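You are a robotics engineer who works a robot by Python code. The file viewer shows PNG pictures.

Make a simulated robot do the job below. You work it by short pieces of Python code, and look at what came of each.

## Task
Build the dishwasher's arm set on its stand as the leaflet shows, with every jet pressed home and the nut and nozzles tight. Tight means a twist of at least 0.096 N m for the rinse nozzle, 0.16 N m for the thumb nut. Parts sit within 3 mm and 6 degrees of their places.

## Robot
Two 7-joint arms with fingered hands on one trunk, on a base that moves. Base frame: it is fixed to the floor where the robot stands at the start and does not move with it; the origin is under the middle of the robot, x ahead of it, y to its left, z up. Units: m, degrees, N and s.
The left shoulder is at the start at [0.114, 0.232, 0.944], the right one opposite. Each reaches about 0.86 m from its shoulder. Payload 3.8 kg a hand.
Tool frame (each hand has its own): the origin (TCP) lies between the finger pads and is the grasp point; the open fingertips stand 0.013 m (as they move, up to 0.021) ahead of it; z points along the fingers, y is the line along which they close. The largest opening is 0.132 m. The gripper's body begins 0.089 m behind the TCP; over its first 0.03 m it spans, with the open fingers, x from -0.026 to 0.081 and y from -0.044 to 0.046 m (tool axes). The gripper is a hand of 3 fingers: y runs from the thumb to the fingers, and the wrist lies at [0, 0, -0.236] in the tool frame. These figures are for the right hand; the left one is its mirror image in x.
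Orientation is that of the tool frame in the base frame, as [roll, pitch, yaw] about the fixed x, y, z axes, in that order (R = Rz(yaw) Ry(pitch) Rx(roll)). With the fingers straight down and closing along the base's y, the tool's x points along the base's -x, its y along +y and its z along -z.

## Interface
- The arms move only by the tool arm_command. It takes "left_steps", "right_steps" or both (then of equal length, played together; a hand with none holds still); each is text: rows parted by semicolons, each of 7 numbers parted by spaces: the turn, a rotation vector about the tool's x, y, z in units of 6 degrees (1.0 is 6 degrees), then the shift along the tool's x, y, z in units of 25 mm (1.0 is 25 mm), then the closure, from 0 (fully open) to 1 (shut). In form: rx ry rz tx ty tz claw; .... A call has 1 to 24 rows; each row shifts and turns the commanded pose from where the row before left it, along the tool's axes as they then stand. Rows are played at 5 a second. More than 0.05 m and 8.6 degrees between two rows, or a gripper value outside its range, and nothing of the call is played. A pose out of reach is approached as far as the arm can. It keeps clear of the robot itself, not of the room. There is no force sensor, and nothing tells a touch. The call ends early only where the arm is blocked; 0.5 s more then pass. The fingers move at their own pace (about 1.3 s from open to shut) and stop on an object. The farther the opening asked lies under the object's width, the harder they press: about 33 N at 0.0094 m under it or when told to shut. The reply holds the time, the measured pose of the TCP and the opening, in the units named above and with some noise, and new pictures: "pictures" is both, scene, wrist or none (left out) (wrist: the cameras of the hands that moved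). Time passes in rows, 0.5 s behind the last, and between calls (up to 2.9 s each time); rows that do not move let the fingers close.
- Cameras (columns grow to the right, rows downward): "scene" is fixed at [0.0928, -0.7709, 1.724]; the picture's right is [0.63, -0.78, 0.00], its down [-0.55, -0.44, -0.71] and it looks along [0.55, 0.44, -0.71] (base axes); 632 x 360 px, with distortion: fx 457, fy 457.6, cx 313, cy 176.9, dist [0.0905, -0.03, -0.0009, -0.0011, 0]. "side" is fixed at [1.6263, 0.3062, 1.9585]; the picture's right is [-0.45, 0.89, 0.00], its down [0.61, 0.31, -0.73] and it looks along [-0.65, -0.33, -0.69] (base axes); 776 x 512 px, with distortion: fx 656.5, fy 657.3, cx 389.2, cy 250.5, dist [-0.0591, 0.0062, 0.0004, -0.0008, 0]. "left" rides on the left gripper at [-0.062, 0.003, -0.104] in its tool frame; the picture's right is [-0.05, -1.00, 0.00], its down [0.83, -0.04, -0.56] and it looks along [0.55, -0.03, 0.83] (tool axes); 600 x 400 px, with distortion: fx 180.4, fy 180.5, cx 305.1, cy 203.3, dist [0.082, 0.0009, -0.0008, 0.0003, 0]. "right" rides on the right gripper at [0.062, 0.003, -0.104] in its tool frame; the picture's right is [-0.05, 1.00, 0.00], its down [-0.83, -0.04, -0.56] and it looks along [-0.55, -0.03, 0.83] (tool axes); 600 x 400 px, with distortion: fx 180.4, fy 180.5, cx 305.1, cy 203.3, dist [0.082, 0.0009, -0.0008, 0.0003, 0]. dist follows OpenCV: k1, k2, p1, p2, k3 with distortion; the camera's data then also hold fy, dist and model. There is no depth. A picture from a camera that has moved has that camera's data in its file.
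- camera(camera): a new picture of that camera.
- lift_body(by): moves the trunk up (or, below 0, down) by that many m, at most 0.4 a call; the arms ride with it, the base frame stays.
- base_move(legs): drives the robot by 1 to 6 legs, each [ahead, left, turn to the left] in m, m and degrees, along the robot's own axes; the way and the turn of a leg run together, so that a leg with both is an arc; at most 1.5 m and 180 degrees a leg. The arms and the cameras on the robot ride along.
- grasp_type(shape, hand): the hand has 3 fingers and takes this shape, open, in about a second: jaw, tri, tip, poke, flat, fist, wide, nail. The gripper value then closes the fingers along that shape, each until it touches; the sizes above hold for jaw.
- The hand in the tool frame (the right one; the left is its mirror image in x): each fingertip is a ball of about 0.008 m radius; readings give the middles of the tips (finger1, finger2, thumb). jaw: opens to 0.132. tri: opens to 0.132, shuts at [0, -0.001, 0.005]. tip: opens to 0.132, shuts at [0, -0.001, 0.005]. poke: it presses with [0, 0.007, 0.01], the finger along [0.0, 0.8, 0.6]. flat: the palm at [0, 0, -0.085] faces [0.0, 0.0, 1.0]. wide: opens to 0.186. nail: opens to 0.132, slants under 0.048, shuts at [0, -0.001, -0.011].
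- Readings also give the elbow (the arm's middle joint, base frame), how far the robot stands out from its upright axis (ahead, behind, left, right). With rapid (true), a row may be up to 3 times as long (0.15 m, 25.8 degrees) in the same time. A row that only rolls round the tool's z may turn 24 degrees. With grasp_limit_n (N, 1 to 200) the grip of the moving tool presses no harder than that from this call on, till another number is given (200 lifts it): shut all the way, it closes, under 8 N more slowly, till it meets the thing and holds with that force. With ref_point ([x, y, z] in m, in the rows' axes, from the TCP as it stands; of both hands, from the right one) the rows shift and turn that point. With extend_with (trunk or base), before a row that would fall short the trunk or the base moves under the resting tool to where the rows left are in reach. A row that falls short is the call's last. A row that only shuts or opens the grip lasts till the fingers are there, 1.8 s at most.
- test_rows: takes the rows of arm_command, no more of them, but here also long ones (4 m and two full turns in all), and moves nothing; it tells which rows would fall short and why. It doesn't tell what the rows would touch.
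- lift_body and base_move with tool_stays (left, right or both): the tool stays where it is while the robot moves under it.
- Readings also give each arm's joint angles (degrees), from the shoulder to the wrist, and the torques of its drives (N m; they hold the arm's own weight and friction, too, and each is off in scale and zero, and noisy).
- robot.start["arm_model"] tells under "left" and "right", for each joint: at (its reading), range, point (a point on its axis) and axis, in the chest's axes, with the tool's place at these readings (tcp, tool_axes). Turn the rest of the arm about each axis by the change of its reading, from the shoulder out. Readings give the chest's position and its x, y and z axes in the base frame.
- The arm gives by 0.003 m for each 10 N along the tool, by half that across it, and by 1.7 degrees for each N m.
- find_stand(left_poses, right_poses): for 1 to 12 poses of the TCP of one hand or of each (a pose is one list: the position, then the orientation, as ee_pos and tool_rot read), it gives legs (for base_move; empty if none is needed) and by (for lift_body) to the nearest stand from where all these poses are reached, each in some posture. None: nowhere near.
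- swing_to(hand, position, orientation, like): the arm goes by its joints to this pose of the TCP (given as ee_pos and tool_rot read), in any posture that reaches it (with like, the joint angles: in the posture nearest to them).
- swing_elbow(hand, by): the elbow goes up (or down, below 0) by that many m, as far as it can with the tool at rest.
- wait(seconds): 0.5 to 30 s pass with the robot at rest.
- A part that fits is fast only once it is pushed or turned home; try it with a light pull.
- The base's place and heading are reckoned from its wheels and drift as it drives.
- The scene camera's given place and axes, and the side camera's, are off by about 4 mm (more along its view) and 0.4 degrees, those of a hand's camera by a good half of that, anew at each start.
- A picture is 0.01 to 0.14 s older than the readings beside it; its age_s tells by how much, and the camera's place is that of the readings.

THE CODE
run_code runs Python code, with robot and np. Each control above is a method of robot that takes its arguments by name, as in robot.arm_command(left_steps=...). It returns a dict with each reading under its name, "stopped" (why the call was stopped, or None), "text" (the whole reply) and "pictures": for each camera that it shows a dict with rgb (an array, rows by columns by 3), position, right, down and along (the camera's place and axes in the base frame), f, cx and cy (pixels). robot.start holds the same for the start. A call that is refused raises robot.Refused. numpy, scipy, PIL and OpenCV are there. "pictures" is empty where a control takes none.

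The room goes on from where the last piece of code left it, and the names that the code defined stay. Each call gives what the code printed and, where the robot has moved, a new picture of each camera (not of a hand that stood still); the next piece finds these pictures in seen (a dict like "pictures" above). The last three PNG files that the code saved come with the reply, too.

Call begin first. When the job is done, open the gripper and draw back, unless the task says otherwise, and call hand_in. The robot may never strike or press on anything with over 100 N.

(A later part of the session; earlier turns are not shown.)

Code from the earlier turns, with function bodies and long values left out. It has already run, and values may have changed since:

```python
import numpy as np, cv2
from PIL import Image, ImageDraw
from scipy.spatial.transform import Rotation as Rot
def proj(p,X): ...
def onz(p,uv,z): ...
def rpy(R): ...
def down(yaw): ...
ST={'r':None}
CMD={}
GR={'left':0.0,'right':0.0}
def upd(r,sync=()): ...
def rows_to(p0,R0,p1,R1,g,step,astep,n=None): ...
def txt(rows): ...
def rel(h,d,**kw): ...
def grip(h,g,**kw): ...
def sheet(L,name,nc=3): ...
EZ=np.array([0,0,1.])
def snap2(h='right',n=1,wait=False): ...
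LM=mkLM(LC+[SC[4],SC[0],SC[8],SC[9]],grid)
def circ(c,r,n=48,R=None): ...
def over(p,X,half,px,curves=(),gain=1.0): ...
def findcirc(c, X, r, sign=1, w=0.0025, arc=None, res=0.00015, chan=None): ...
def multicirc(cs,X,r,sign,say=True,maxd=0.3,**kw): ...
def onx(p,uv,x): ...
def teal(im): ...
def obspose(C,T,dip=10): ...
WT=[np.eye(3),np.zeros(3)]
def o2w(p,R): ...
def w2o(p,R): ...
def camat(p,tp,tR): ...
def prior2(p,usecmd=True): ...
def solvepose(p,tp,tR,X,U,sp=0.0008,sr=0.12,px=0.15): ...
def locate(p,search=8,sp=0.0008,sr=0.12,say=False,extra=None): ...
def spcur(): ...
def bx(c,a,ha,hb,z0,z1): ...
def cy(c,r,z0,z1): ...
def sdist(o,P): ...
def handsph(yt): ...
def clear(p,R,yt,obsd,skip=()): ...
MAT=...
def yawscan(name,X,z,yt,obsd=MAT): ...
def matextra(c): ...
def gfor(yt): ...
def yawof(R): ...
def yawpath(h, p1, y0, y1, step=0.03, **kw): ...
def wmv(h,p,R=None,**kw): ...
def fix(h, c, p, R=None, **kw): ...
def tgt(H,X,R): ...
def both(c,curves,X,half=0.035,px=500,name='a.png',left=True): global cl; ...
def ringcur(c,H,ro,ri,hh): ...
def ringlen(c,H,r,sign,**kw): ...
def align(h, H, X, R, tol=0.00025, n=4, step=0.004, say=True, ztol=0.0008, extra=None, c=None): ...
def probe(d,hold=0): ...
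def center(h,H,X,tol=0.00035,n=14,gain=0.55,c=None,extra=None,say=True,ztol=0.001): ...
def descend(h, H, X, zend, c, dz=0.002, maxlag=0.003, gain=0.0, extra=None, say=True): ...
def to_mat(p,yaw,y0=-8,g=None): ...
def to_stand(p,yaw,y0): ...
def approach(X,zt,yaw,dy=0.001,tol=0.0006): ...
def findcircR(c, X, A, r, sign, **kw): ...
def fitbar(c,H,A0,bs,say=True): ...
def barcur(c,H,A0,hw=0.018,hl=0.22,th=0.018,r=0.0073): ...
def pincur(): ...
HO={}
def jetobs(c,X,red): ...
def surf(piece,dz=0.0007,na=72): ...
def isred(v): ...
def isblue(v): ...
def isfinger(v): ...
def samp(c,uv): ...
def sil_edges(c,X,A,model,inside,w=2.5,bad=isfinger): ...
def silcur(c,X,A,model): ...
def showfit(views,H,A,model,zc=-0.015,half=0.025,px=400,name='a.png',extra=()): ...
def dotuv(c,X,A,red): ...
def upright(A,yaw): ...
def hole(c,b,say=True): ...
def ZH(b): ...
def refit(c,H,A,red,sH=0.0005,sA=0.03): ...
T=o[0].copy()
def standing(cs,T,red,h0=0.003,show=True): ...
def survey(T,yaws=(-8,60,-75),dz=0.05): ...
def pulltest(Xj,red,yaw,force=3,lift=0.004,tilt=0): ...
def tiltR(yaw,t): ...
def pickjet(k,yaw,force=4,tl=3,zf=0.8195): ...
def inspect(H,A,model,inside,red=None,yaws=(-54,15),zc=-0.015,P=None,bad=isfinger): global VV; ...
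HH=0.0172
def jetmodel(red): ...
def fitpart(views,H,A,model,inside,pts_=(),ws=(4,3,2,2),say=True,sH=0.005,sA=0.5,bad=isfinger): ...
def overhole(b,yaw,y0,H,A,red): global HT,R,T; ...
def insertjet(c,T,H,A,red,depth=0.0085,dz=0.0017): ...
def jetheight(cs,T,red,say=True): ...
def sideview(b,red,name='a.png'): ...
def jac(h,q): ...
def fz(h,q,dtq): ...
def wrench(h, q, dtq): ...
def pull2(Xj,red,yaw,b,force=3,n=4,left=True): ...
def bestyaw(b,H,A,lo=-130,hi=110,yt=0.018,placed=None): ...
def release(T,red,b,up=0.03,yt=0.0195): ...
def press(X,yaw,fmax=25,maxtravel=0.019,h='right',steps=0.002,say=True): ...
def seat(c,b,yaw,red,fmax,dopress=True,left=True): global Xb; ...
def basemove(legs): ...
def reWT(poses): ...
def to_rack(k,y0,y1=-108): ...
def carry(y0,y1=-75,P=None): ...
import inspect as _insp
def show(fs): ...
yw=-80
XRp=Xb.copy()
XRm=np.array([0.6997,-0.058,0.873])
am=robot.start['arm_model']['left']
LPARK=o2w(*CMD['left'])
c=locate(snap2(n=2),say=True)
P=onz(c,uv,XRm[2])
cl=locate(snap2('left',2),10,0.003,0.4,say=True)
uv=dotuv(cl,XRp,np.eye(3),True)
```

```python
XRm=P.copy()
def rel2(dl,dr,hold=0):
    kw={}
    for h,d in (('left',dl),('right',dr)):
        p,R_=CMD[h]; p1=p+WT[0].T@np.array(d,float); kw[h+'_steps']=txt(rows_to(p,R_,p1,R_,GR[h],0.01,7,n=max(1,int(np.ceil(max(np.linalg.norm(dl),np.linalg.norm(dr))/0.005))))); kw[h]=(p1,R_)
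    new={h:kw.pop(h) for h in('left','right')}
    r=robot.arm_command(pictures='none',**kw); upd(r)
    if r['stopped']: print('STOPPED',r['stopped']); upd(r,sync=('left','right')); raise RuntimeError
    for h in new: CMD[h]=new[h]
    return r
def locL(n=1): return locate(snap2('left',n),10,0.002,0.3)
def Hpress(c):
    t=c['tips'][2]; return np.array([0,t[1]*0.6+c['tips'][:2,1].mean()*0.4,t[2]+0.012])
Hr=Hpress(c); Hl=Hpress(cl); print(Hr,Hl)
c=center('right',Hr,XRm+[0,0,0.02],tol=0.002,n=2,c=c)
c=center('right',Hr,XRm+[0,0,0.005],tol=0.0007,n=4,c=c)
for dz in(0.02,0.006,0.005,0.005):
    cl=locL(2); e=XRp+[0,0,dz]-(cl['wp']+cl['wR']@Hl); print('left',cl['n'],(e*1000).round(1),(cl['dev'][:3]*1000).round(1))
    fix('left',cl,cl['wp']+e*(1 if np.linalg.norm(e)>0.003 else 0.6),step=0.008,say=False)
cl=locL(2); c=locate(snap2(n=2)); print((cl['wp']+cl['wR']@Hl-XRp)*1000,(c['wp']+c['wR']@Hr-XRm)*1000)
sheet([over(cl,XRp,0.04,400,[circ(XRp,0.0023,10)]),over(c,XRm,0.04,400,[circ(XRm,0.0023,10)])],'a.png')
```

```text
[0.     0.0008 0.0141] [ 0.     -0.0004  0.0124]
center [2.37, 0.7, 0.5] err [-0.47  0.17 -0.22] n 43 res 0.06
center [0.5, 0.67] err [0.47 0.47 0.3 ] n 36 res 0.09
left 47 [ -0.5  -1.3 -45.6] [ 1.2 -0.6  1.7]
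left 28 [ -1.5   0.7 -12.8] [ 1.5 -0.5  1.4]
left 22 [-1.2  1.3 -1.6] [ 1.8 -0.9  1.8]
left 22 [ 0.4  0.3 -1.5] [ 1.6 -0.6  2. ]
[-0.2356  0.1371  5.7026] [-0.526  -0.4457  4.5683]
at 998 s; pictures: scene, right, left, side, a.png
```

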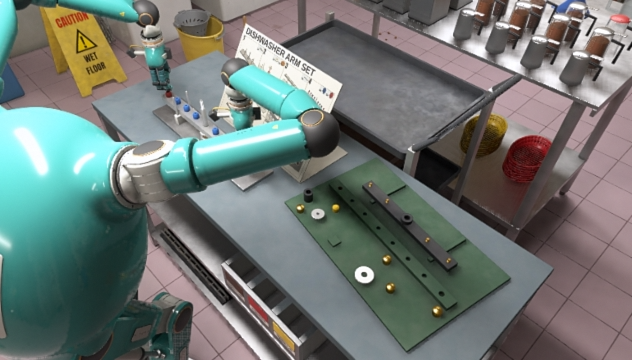

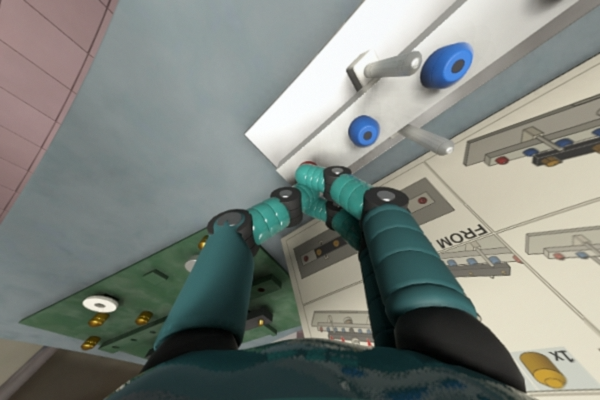

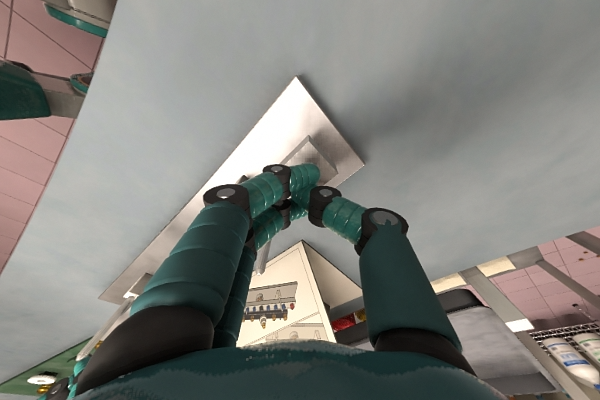

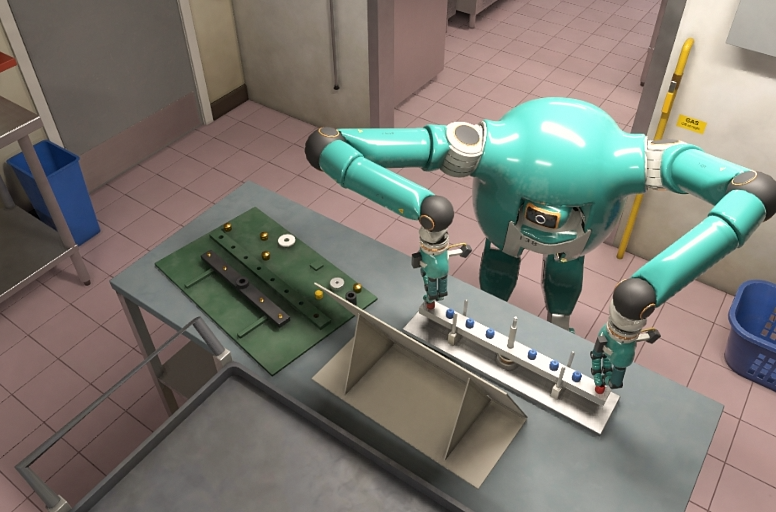

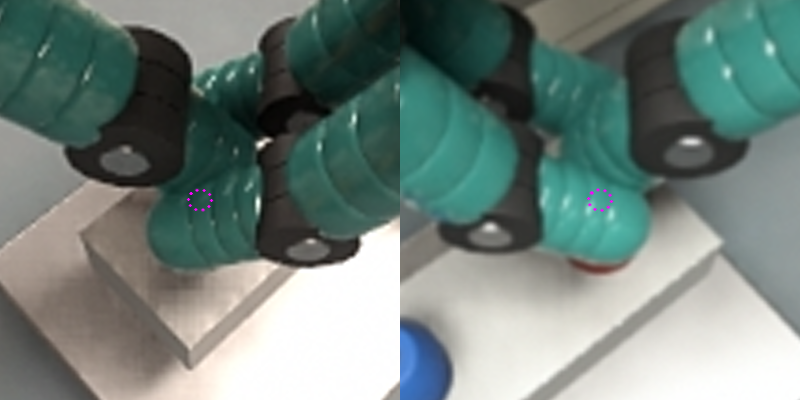

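```python
rel2([0,0,-0.0015],[0,0,-0.0005])
def tqs(): return {h:np.array(ST['r'][h+'_joint torques']) for h in('left','right')}
t0=tqs(); trl=trr=0; Fl=Fr=0
for i in range(14):
    dl=dr=0.0015
    if Fl>Fr+4: dl=0.0005
    if Fr>Fl+4: dr=0.0005
    rel2([0,0,-dl],[0,0,-dr]); trl+=dl; trr+=dr; t=tqs(); r=ST['r']
    Fl=fz('left',r['left_joint angles'],t['left']-t0['left']); Fr=fz('right',r['right_joint angles'],t['right']-t0['right'])
    print(i,'travel %.1f %.1f F %.1f %.1f'%(trl*1000,trr*1000,Fl,Fr),'z',r['left_ee_pos'][2],r['right_ee_pos'][2],np.array(r['left_fingertips'])[2],np.array(r['right_fingertips'])[2])
    if min(Fl,Fr)>19 or max(Fl,Fr)>27: break
upd(robot.wait(seconds=0.5))
cl=locL(2); c=locate(snap2(n=2)); print((cl['wp']+cl['wR']@Hl-XRp)*1000,(c['wp']+c['wR']@Hr-XRm)*1000)
sheet([over(cl,XRp,0.04,400,[circ(XRp,0.0023,10)]),over(c,XRm,0.04,400,[circ(XRm,0.0023,10)])],'a.png')
rel2([0,0,trl+0.003],[0,0,trr+0.003]); rel2([0,0,0.025],[0,0,0.025])
```

```text
0 travel 1.5 1.5 F 1.0 1.5 z 0.8863 0.8903 [0.     0.0009 0.0004] [-0.0004  0.0001  0.0021]
1 travel 3.0 3.0 F -0.7 2.2 z 0.884 0.8876 [0.     0.0009 0.0004] [-0.0004  0.0001  0.0021]
2 travel 4.5 4.5 F 2.0 1.2 z 0.8837 0.8878 [0.     0.0009 0.0004] [-0.0004  0.0001  0.0021]
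3 travel 6.0 6.0 F 3.5 2.9 z 0.8838 0.886 [0.     0.0009 0.0004] [-0.0003  0.0001  0.0002]
4 travel 7.5 7.5 F 7.1 5.4 z 0.8835 0.8861 [0.     0.0009 0.0004] [-0.0003  0.0001  0.0002]
5 travel 9.0 9.0 F 7.7 6.3 z 0.8842 0.8855 [-0.0002  0.0024 -0.0012] [0.0006 0.001  0.0013]
6 travel 10.5 10.5 F 10.9 9.4 z 0.884 0.885 [-0.0002  0.0024 -0.0012] [0.0001 0.0016 0.0003]
7 travel 12.0 12.0 F 11.3 10.2 z 0.8838 0.8845 [-0.0002  0.0024 -0.0012] [0.0001 0.0016 0.0003]
8 travel 13.5 13.5 F 15.6 12.5 z 0.8832 0.885 [-0.0002  0.0024 -0.0012] [0.0004 0.0027 0.0001]
9 travel 15.0 15.0 F 17.6 15.8 z 0.8831 0.8848 [-0.0002  0.0024 -0.0012] [-0.0002  0.0033 -0.0009]
10 travel 16.5 16.5 F 19.0 17.3 z 0.8829 0.8845 [-0.0009  0.0029 -0.0014] [-0.0002  0.0033 -0.0009]
11 travel 18.0 18.0 F 21.6 22.2 z 0.8829 0.8839 [-0.0009  0.0029 -0.0014] [-0.0002  0.0033 -0.0009]
[ 0.5214  0.9832 -1.0937] [-2.7546 -2.6472 -4.1492]
at 1012 s; pictures: scene, right, left, side, a.png
```

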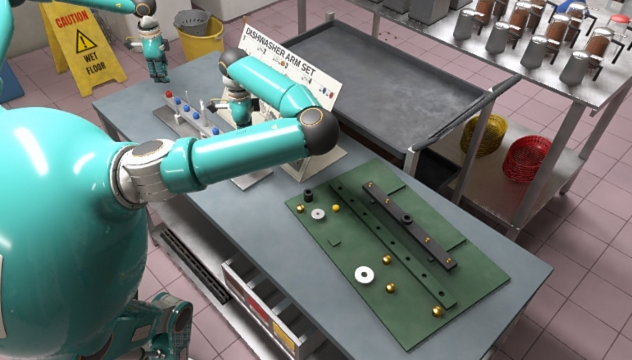

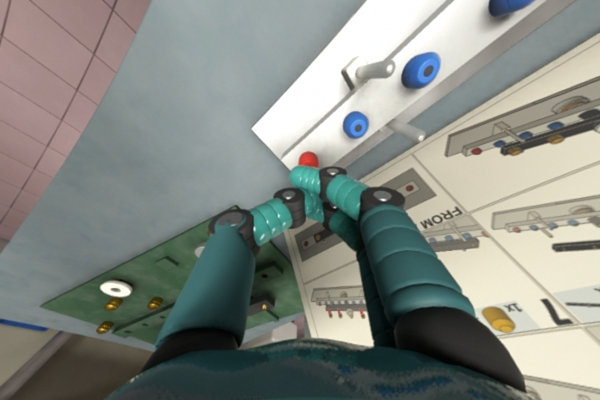

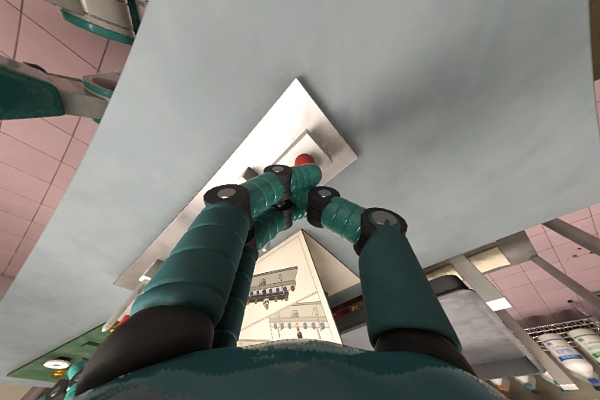

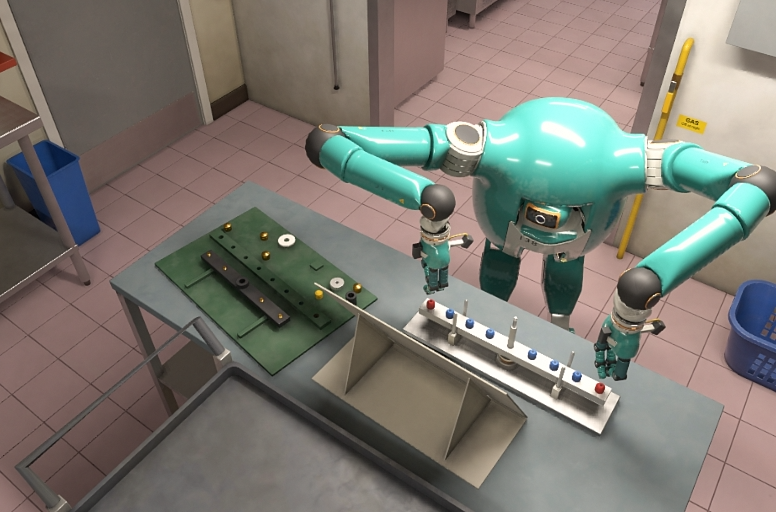

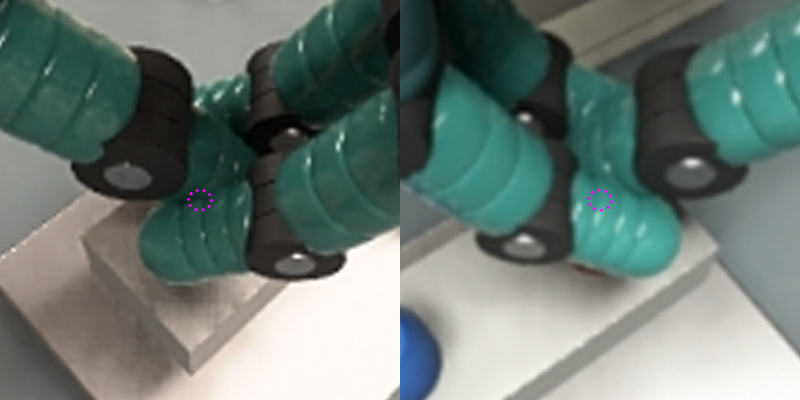

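```python
wmv('left',[0.74,0.36,0.99],down(126),say=False); wmv('left',[0.62,0.38,0.99],LPARK[1],say=False); wmv('left',LPARK[0],LPARK[1],g=0.0)
rel('right',[0,0,0.03],say=False); grip('right',gfor(0.021),say=False,hold=2)
c=locate(snap2(n=2),say=True); uv=dotuv(c,XRm,np.eye(3),True); XRm=onz(c,uv,0.873); print(XRm)
pull2(XRm,True,-45,-0.2,n=2,left=False)
```

```text
left t=1016.7 p=[0.5996 0.3558 0.9406] rpy=[-179.7  -74.9  -54.3] open=0.1316 q=[114.0, 109.4, -113.5, 131.8, 19.6, 28.5, -36.1] err_mm=[-1.8 -0.2  2.9] errdeg=[ 0.1 -0.   0.1]
loc right n 56 res 0.06 dev mm [ 0.1 -0.9 -0. ] deg [ 0.01  0.02 -0.01] tcp [ 0.7006 -0.0596  0.9505]
[ 0.7026 -0.0577  0.873 ]
center [0.83, 0.41] err [-0.02  0.41  0.03] n 26 res 0.08
hand [-0.1 -0.4  0.2] F [-0.  -0.1  0.6] jet top [-0.5 -0.5 -1.2] 0.0107
hand [-0.2 -0.3  1.7] F [-0.1 -0.4  3.6] jet top [-0.5 -0.5 -0.4] 0.0102
hand [ 0.5 -0.7  3.6] F [-0.4 -0.7  3.5] jet top [-0.1 -0.1  2.6] 0.0101
at 1027 s; pictures: scene, right, left, side, a.png
```

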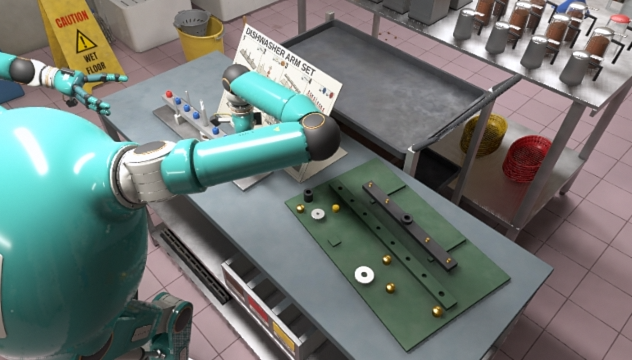

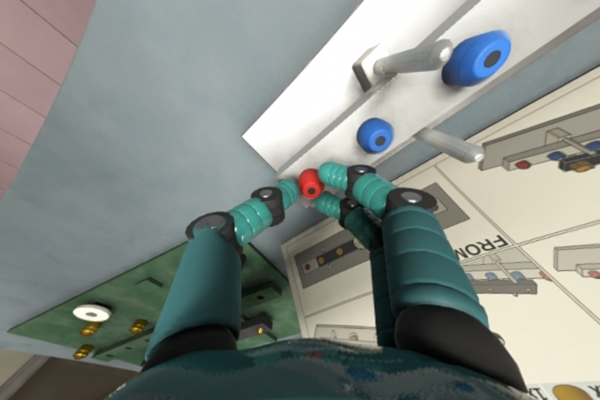

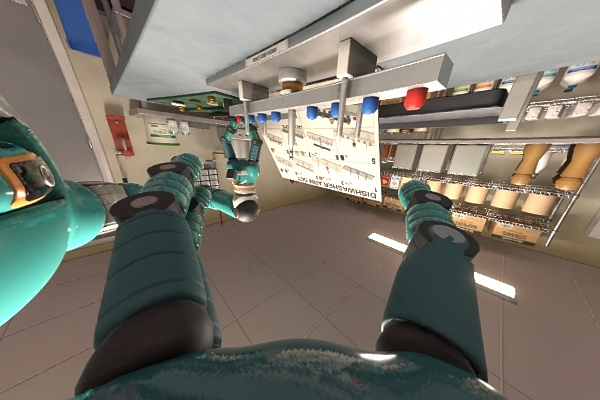

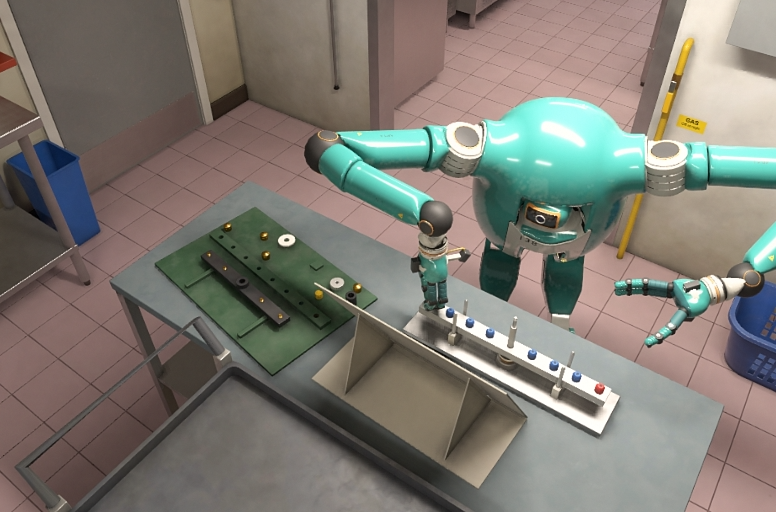

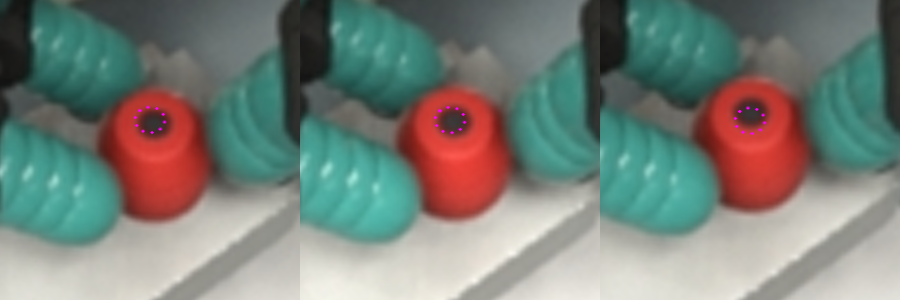

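```python
rel('right',[0,0,-0.004],step=0.002,say=False)
Tm=XRm-[0,0,HH]; c,Xb=release(Tm,True,-0.2); XRm=Xb
wmv('right',[XRm[0],XRm[1],0.99],down(-45),step=0.015,say=False)
yawpath('right',[0.67,0.13,1.0],-45,-70,say=False); yawpath('right',[XRp[0],XRp[1],0.98],-70,-80,say=False)
wmv('right',XRp+[0,0,0.05],down(-80),say=False)
c=locate(snap2(n=2),say=True); uv=dotuv(c,XRp,np.eye(3),True); XRp=onz(c,uv,0.8733); print(XRp)
pull2(XRp,True,-80,0.2,n=2,left=True)
```

```text
top, if seated, is off the hole by [-0.7 -0.1]
loc right n 44 res 0.11 dev mm [-0.4  0.  -0.1] deg [ 0.05 -0.04  0.1 ] tcp [0.752  0.3418 0.9243]
[0.7548 0.3396 0.8733]
center [1.09, 1.41, 0.39] err [ 0.14  0.36 -0.18] n 19 res 0.11
hand [-0.3 -0.  -0.2] F [-1.5  1.6  0.3] jet top [-1.  -0.2 -0.3] 0.011
hand [-0.1 -0.3  0.5] F [-0.6  0.3  3. ] jet top [-1.  -0.2  0. ] 0.011
hand [0.2 0.  3.1] F [-0.   0.8  3. ] jet top [-0.8 -0.1  2.3] 0.0111
at 1044 s; pictures: scene, right, side, a.png
```

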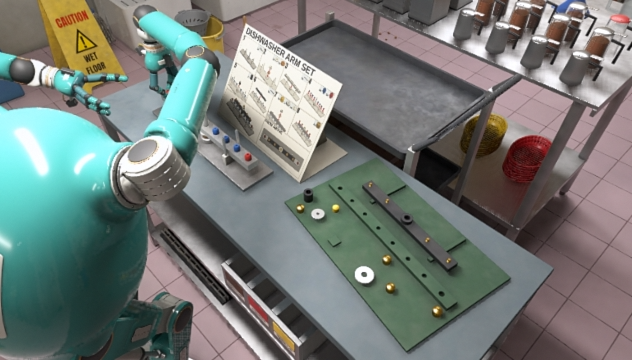

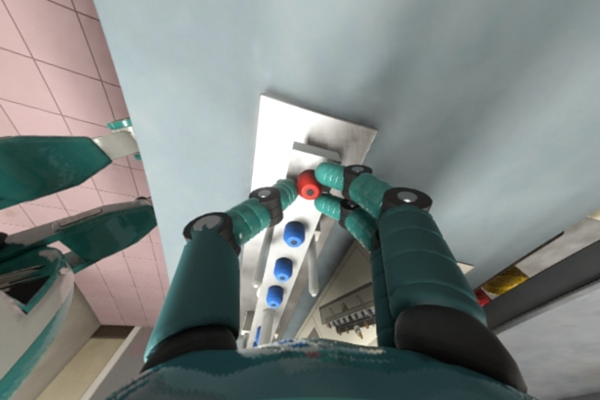

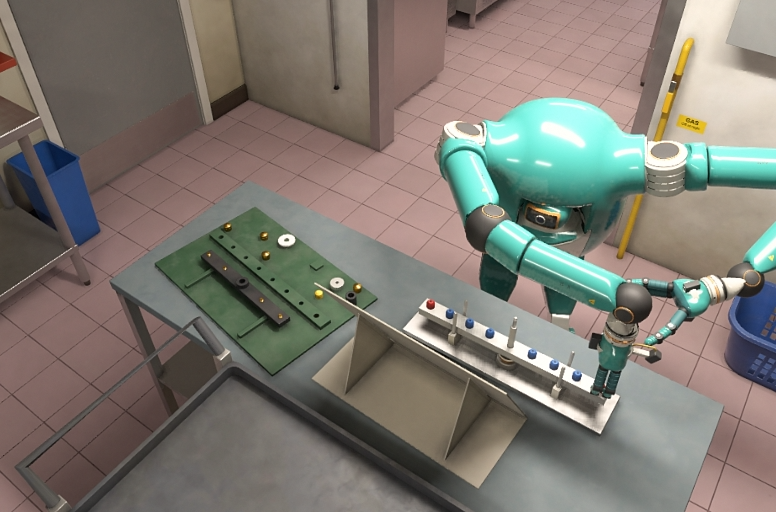

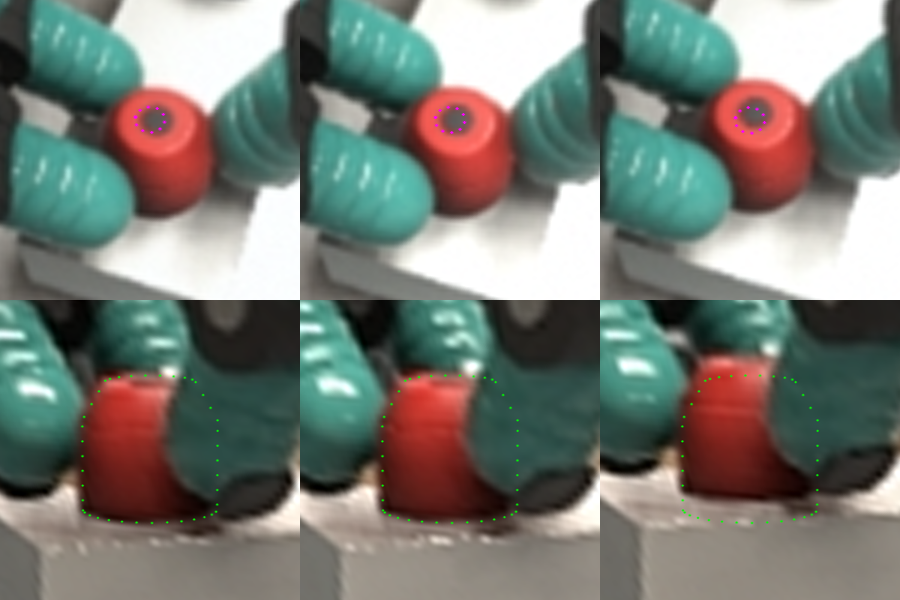

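```python
rel('right',[0,0,-0.0035],step=0.002,say=False)
Tm=XRp-[0,0,HH]; c,Xb=release(Tm,True,0.2); XRp=Xb
wmv('right',[XRp[0],XRp[1],0.99],down(-80),step=0.015,say=False)
yawpath('right',[0.70,0.13,1.0],-80,-8,say=False)
import os,glob
print(sorted(glob.glob('*.png')))
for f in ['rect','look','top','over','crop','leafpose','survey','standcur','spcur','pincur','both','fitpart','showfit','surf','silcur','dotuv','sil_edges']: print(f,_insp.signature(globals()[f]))
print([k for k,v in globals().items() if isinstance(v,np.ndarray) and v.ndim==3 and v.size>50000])
```

```text
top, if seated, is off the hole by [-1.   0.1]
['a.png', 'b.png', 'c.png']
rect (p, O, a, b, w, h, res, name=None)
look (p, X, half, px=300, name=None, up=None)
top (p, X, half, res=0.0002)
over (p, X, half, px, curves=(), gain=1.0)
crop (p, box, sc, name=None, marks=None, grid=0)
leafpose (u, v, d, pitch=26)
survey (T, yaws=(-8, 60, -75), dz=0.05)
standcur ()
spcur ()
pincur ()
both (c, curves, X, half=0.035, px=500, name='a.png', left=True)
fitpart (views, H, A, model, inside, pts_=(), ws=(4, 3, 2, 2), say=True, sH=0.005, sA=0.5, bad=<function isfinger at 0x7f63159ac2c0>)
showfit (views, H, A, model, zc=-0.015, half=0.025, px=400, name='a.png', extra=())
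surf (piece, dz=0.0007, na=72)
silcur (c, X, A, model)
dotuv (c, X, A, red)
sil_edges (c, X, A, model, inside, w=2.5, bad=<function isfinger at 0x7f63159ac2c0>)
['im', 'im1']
at 1052 s; pictures: scene, right, side
```

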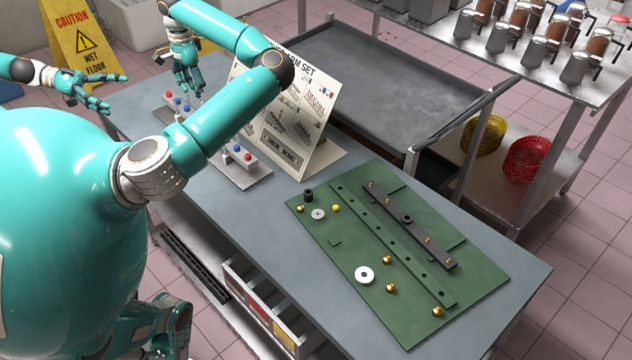

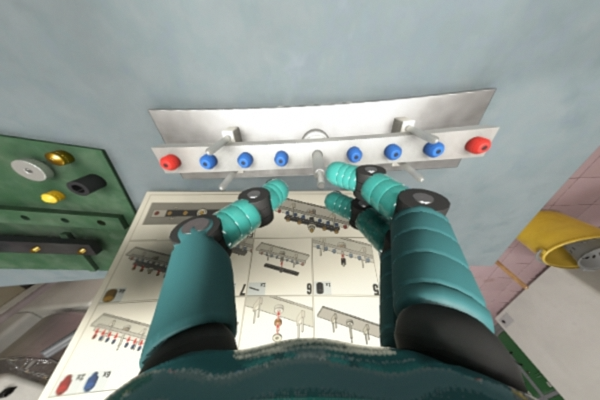

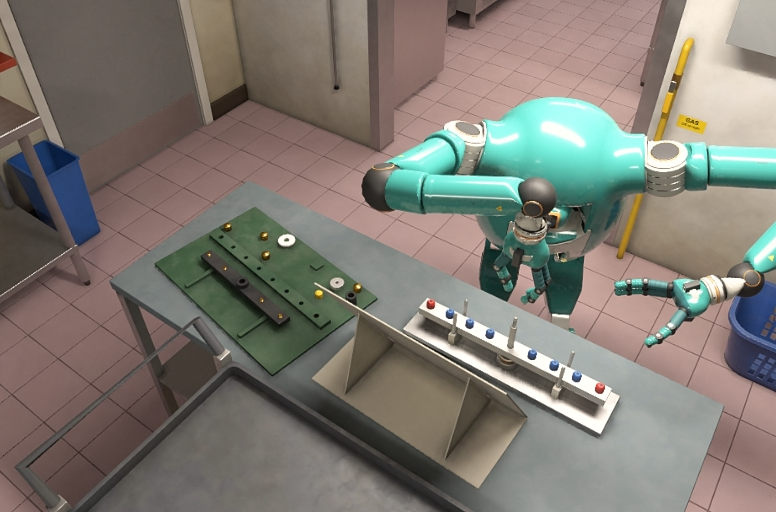

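```python
LX=np.array([v['X'] for v in (LM.values() if isinstance(LM,dict) else LM)]); m=LX.mean(0); u_,s_,vt=np.linalg.svd(LX-m); nL=vt[2]*np.sign(vt[2][2]); print(len(LX),m,nL,s_)
aL=np.cross(EZ,nL); aL/=np.linalg.norm(aL); bL=np.cross(nL,aL); print(aL,bL,((LX-m)@aL).min(),((LX-m)@aL).max(),((LX-m)@bL).min(),((LX-m)@bL).max())
def leafim(c,u0,u1,v0,v1,res=0.00025):
    U,V=np.meshgrid(np.arange(u0,u1,res),np.arange(v1,v0,-res)); P=m+U[...,None]*aL+V[...,None]*bL
    uv=proj(c,P.reshape(-1,3)).reshape(U.shape+(2,)).astype(np.float32); return cv2.remap(c['rgb'],uv[...,0],uv[...,1],cv2.INTER_CUBIC)
Rl=down(-11)@Rot.from_rotvec([0,np.radians(-25),0]).as_matrix(); print(Rl[:,2])
ims=[]
for y in (0.09,-0.08):
    wmv('right',[0.77+0.2*y,y,0.965],Rl,g=0.0); c=locate(snap2(n=3),say=True); u=(np.array([0.85,y-0.02,0.9])-m)@aL
    ims.append(leafim(c,u-0.11,u+0.11,-0.12,0.04))
Image.fromarray(ims[0]).save('a.png'); Image.fromarray(ims[1]).save('b.png')
```

```text
282 [0.8808 0.0058 0.9348] [-0.8542  0.1483  0.4984] [1.911  1.2822 0.0002]
[-0.1711 -0.9853  0.    ] [ 0.4911 -0.0853  0.8669] -0.199592071896432 0.18495257328468273 -0.14116422191910577 0.11531764009213982
[ 0.4149 -0.0806 -0.9063]
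right t=1052.9 p=[0.7894 0.0887 0.9656] rpy=[179.8  24.8 169.1] open=0.1306 q=[121.0, 61.8, -72.0, 116.4, 82.1, -100.6, 18.5] err_mm=[0.8 0.1 0.8] errdeg=[0.2 0.2 0.2]
loc right n 198 res 0.07 dev mm [ 0.8 -0.  -0.1] deg [0.05 0.05 0.06] tcp [0.7886 0.0896 0.9653]
right t=1054.6 p=[ 0.7525 -0.0807  0.9643] rpy=[179.7  24.8 169.2] open=0.131 q=[112.9, 96.9, -66.2, 139.5, 87.1, -92.8, 8.1] err_mm=[-2.   0.7 -0.5] errdeg=[0.3 0.1 0.3]
loc right n 195 res 0.07 dev mm [-0.4 -0.8 -0. ] deg [ 0.08 -0.02  0.06] tcp [ 0.7514 -0.08    0.9644]
at 1055 s; pictures: scene, right, side, a.png, b.png
```

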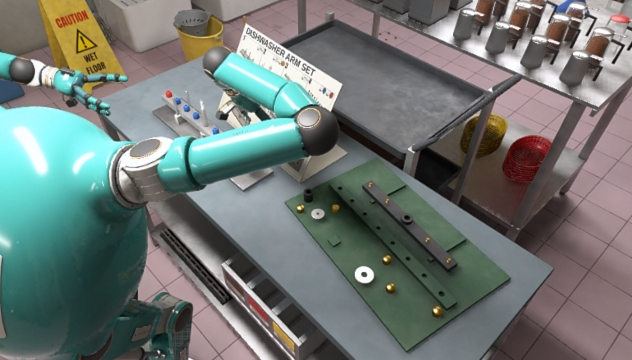

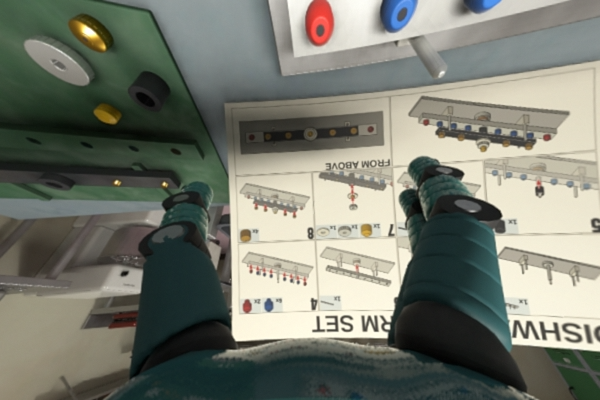

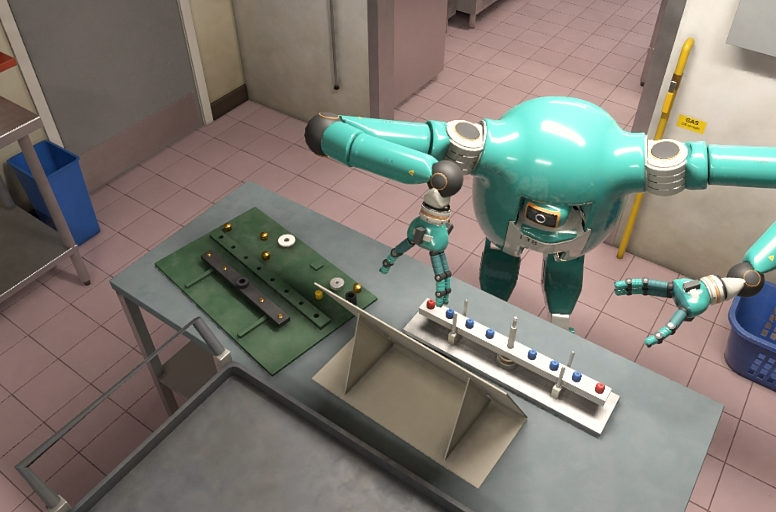

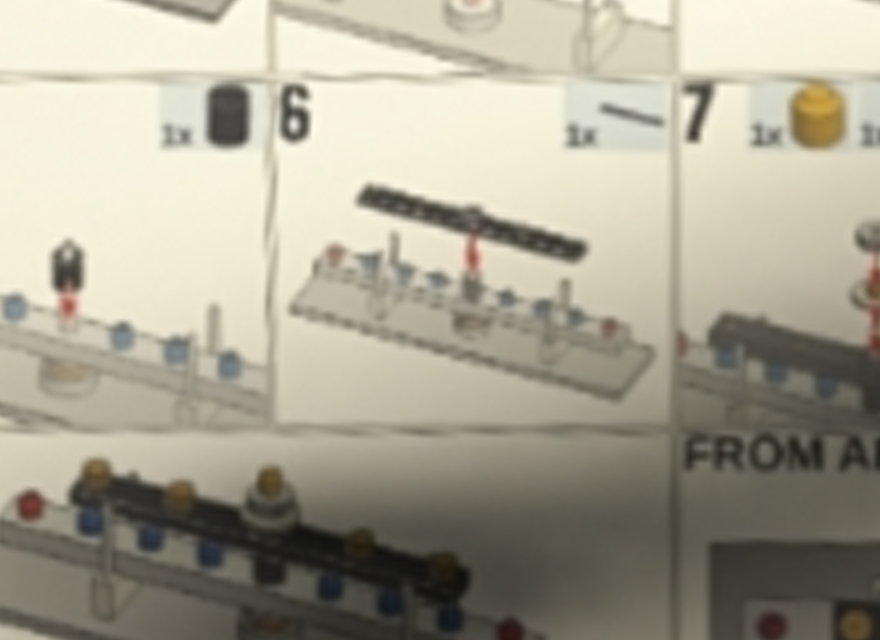

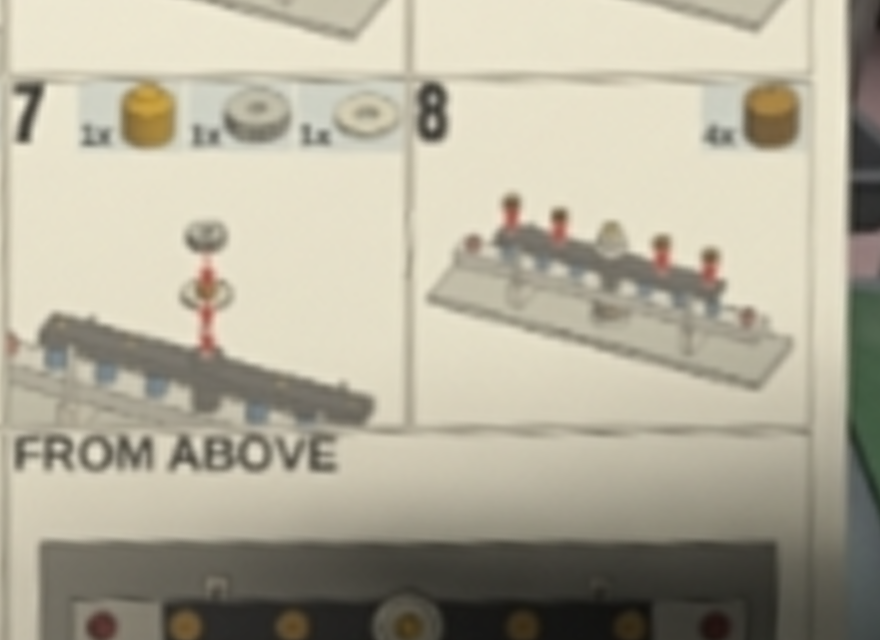

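```python
wmv('right',[0.70,-0.12,0.97],down(-8),g=gfor(0.03),say=False)
XS=np.array([0.7315,-0.2485,0.8285])
yawscan('spacer',XS,0.824,0.03)
VS=[]
for y,dz in((-8,0.06),(-70,0.05),(50,0.05)):
    wmv('right',XS+[0,0,dz],down(y),say=False); c=locate(snap2(n=2),extra=matextra,say=True); VS.append(c)
    print(findcirc(c,XS,0.0075,1,w=0.003))
sheet([over(c,XS-[0,0,0.01],0.03,450,[circ(XS,0.013),circ(XS,0.0075,16),circ(XS-[0,0,0.03],0.013)],gain=1.6) for c in VS],'a.png',3)
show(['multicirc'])
```

```text
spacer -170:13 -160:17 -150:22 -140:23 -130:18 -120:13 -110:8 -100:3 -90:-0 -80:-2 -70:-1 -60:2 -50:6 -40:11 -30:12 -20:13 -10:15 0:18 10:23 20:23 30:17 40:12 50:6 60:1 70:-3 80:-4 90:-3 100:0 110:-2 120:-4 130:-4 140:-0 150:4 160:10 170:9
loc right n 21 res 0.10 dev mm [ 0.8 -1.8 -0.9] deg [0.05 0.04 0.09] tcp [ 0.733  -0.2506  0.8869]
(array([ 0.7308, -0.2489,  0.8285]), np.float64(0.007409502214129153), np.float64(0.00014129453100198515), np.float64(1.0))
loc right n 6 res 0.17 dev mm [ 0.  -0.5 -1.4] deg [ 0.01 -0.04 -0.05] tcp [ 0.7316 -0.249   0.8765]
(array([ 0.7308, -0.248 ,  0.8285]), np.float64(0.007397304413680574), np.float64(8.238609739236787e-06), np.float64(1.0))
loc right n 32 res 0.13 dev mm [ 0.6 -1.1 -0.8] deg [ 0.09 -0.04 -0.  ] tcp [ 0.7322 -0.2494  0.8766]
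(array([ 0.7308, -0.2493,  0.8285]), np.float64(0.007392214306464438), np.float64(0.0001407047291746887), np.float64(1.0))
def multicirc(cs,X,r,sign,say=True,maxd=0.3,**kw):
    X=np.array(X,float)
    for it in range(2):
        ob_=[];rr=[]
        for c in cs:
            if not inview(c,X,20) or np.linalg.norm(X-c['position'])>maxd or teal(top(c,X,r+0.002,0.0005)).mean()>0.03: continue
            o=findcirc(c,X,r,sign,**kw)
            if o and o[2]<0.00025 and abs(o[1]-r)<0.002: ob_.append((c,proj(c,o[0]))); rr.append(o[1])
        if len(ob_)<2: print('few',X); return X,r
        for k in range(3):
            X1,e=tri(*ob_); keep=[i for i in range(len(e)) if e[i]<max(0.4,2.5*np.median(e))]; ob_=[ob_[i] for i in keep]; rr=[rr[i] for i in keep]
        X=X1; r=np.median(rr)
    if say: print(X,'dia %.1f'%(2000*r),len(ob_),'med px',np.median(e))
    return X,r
at 1064 s; pictures: scene, right, side, a.png
```

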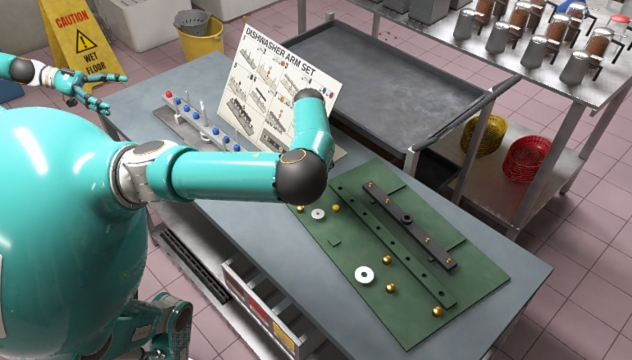

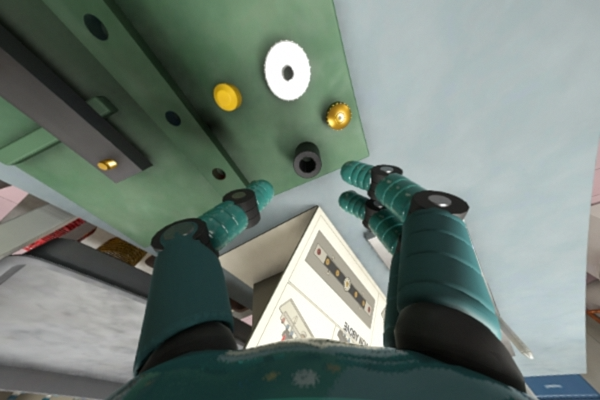

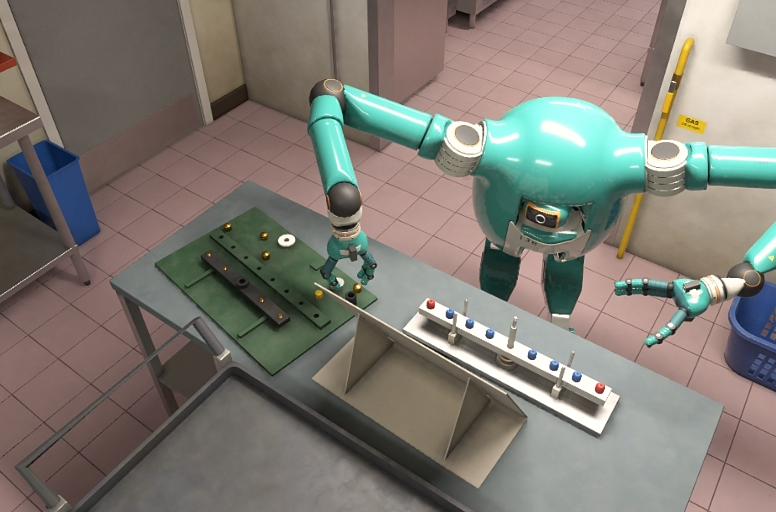

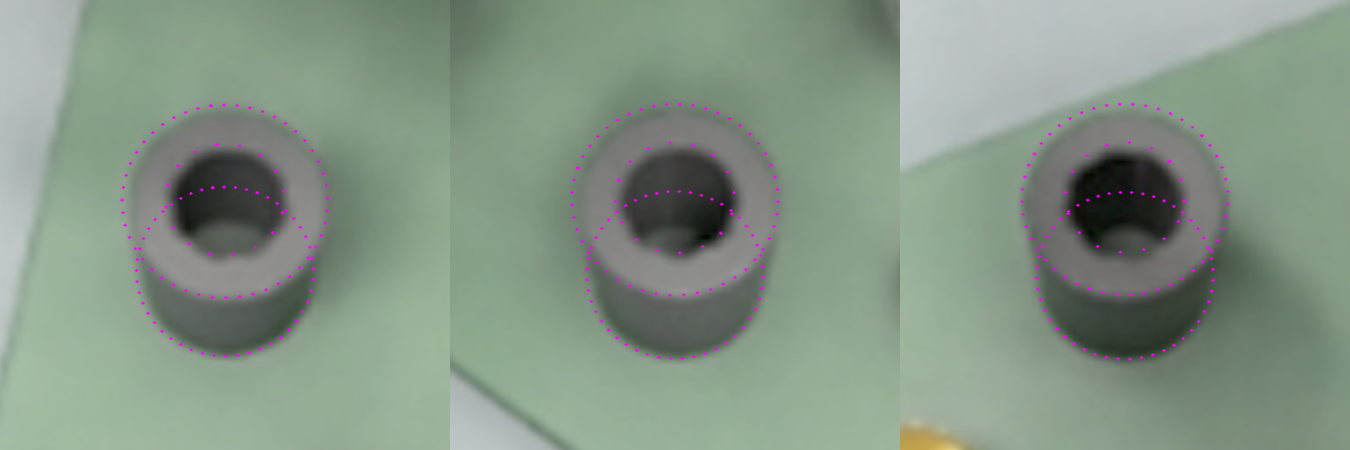

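```python
XS,rs_=multicirc(VS,XS,0.0074,1,w=0.003); print(XS)
c=approach(XS,XS[2]-0.004,15,dy=0.002)
grip('right',1.0,grasp_limit_n=6,hold=8,say=False)
c=locate(snap2(n=2),extra=matextra); o=findcirc(c,XS,0.0074,1); print(o,(o[0]-XS)*1000,c['tips'],ST['r']['right_opening'])
HS=c['wR'].T@(o[0]-c['wp']); print(HS); i0=over(c,XS-[0,0,0.01],0.03,450,[circ(XS,0.0125),circ(XS,0.0074,16)],gain=1.5)
rel('right',[0,0,0.012],step=0.003,say=False); rel('right',[0,0,0.05],step=0.01,say=False)
c=locate(snap2(n=2),extra=matextra); H1=ringlen(c,HS,0.0074,1); print(H1)
MAT.pop('spacer')
sheet([i0,over(c,c['wp']+c['wR']@HS-[0,0,0.01],0.03,450,ringcur(c,HS,0.0125,0.0074,XS[2]-0.7985),gain=1.5)],'a.png')
```

```text
[ 0.7312 -0.2488  0.8269] dia 15.0 3 med px 0.22
[ 0.7312 -0.2488  0.8269]
center [1.46, 0.59] err [-0.21  0.55  0.13] n 9 res 0.09
(array([ 0.7322, -0.2498,  0.8269]), np.float64(0.007529487800415772), np.float64(2.8562445997458354e-05), np.float64(1.0)) [ 1.0096 -0.944   0.    ] [[ 0.0118  0.0164  0.0043]
 [-0.0117  0.0172  0.0051]
 [-0.0001 -0.0181  0.0034]] 0.0191
[-0.0006  0.0015 -0.0043]
circle (array([ 0.7323, -0.2492,  0.8886]), np.float64(0.007481771785073554), np.float64(3.282757062286453e-05), np.float64(1.0))
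[-0.0007  0.0017 -0.0043]
at 1073 s; pictures: scene, right, side, a.png
```

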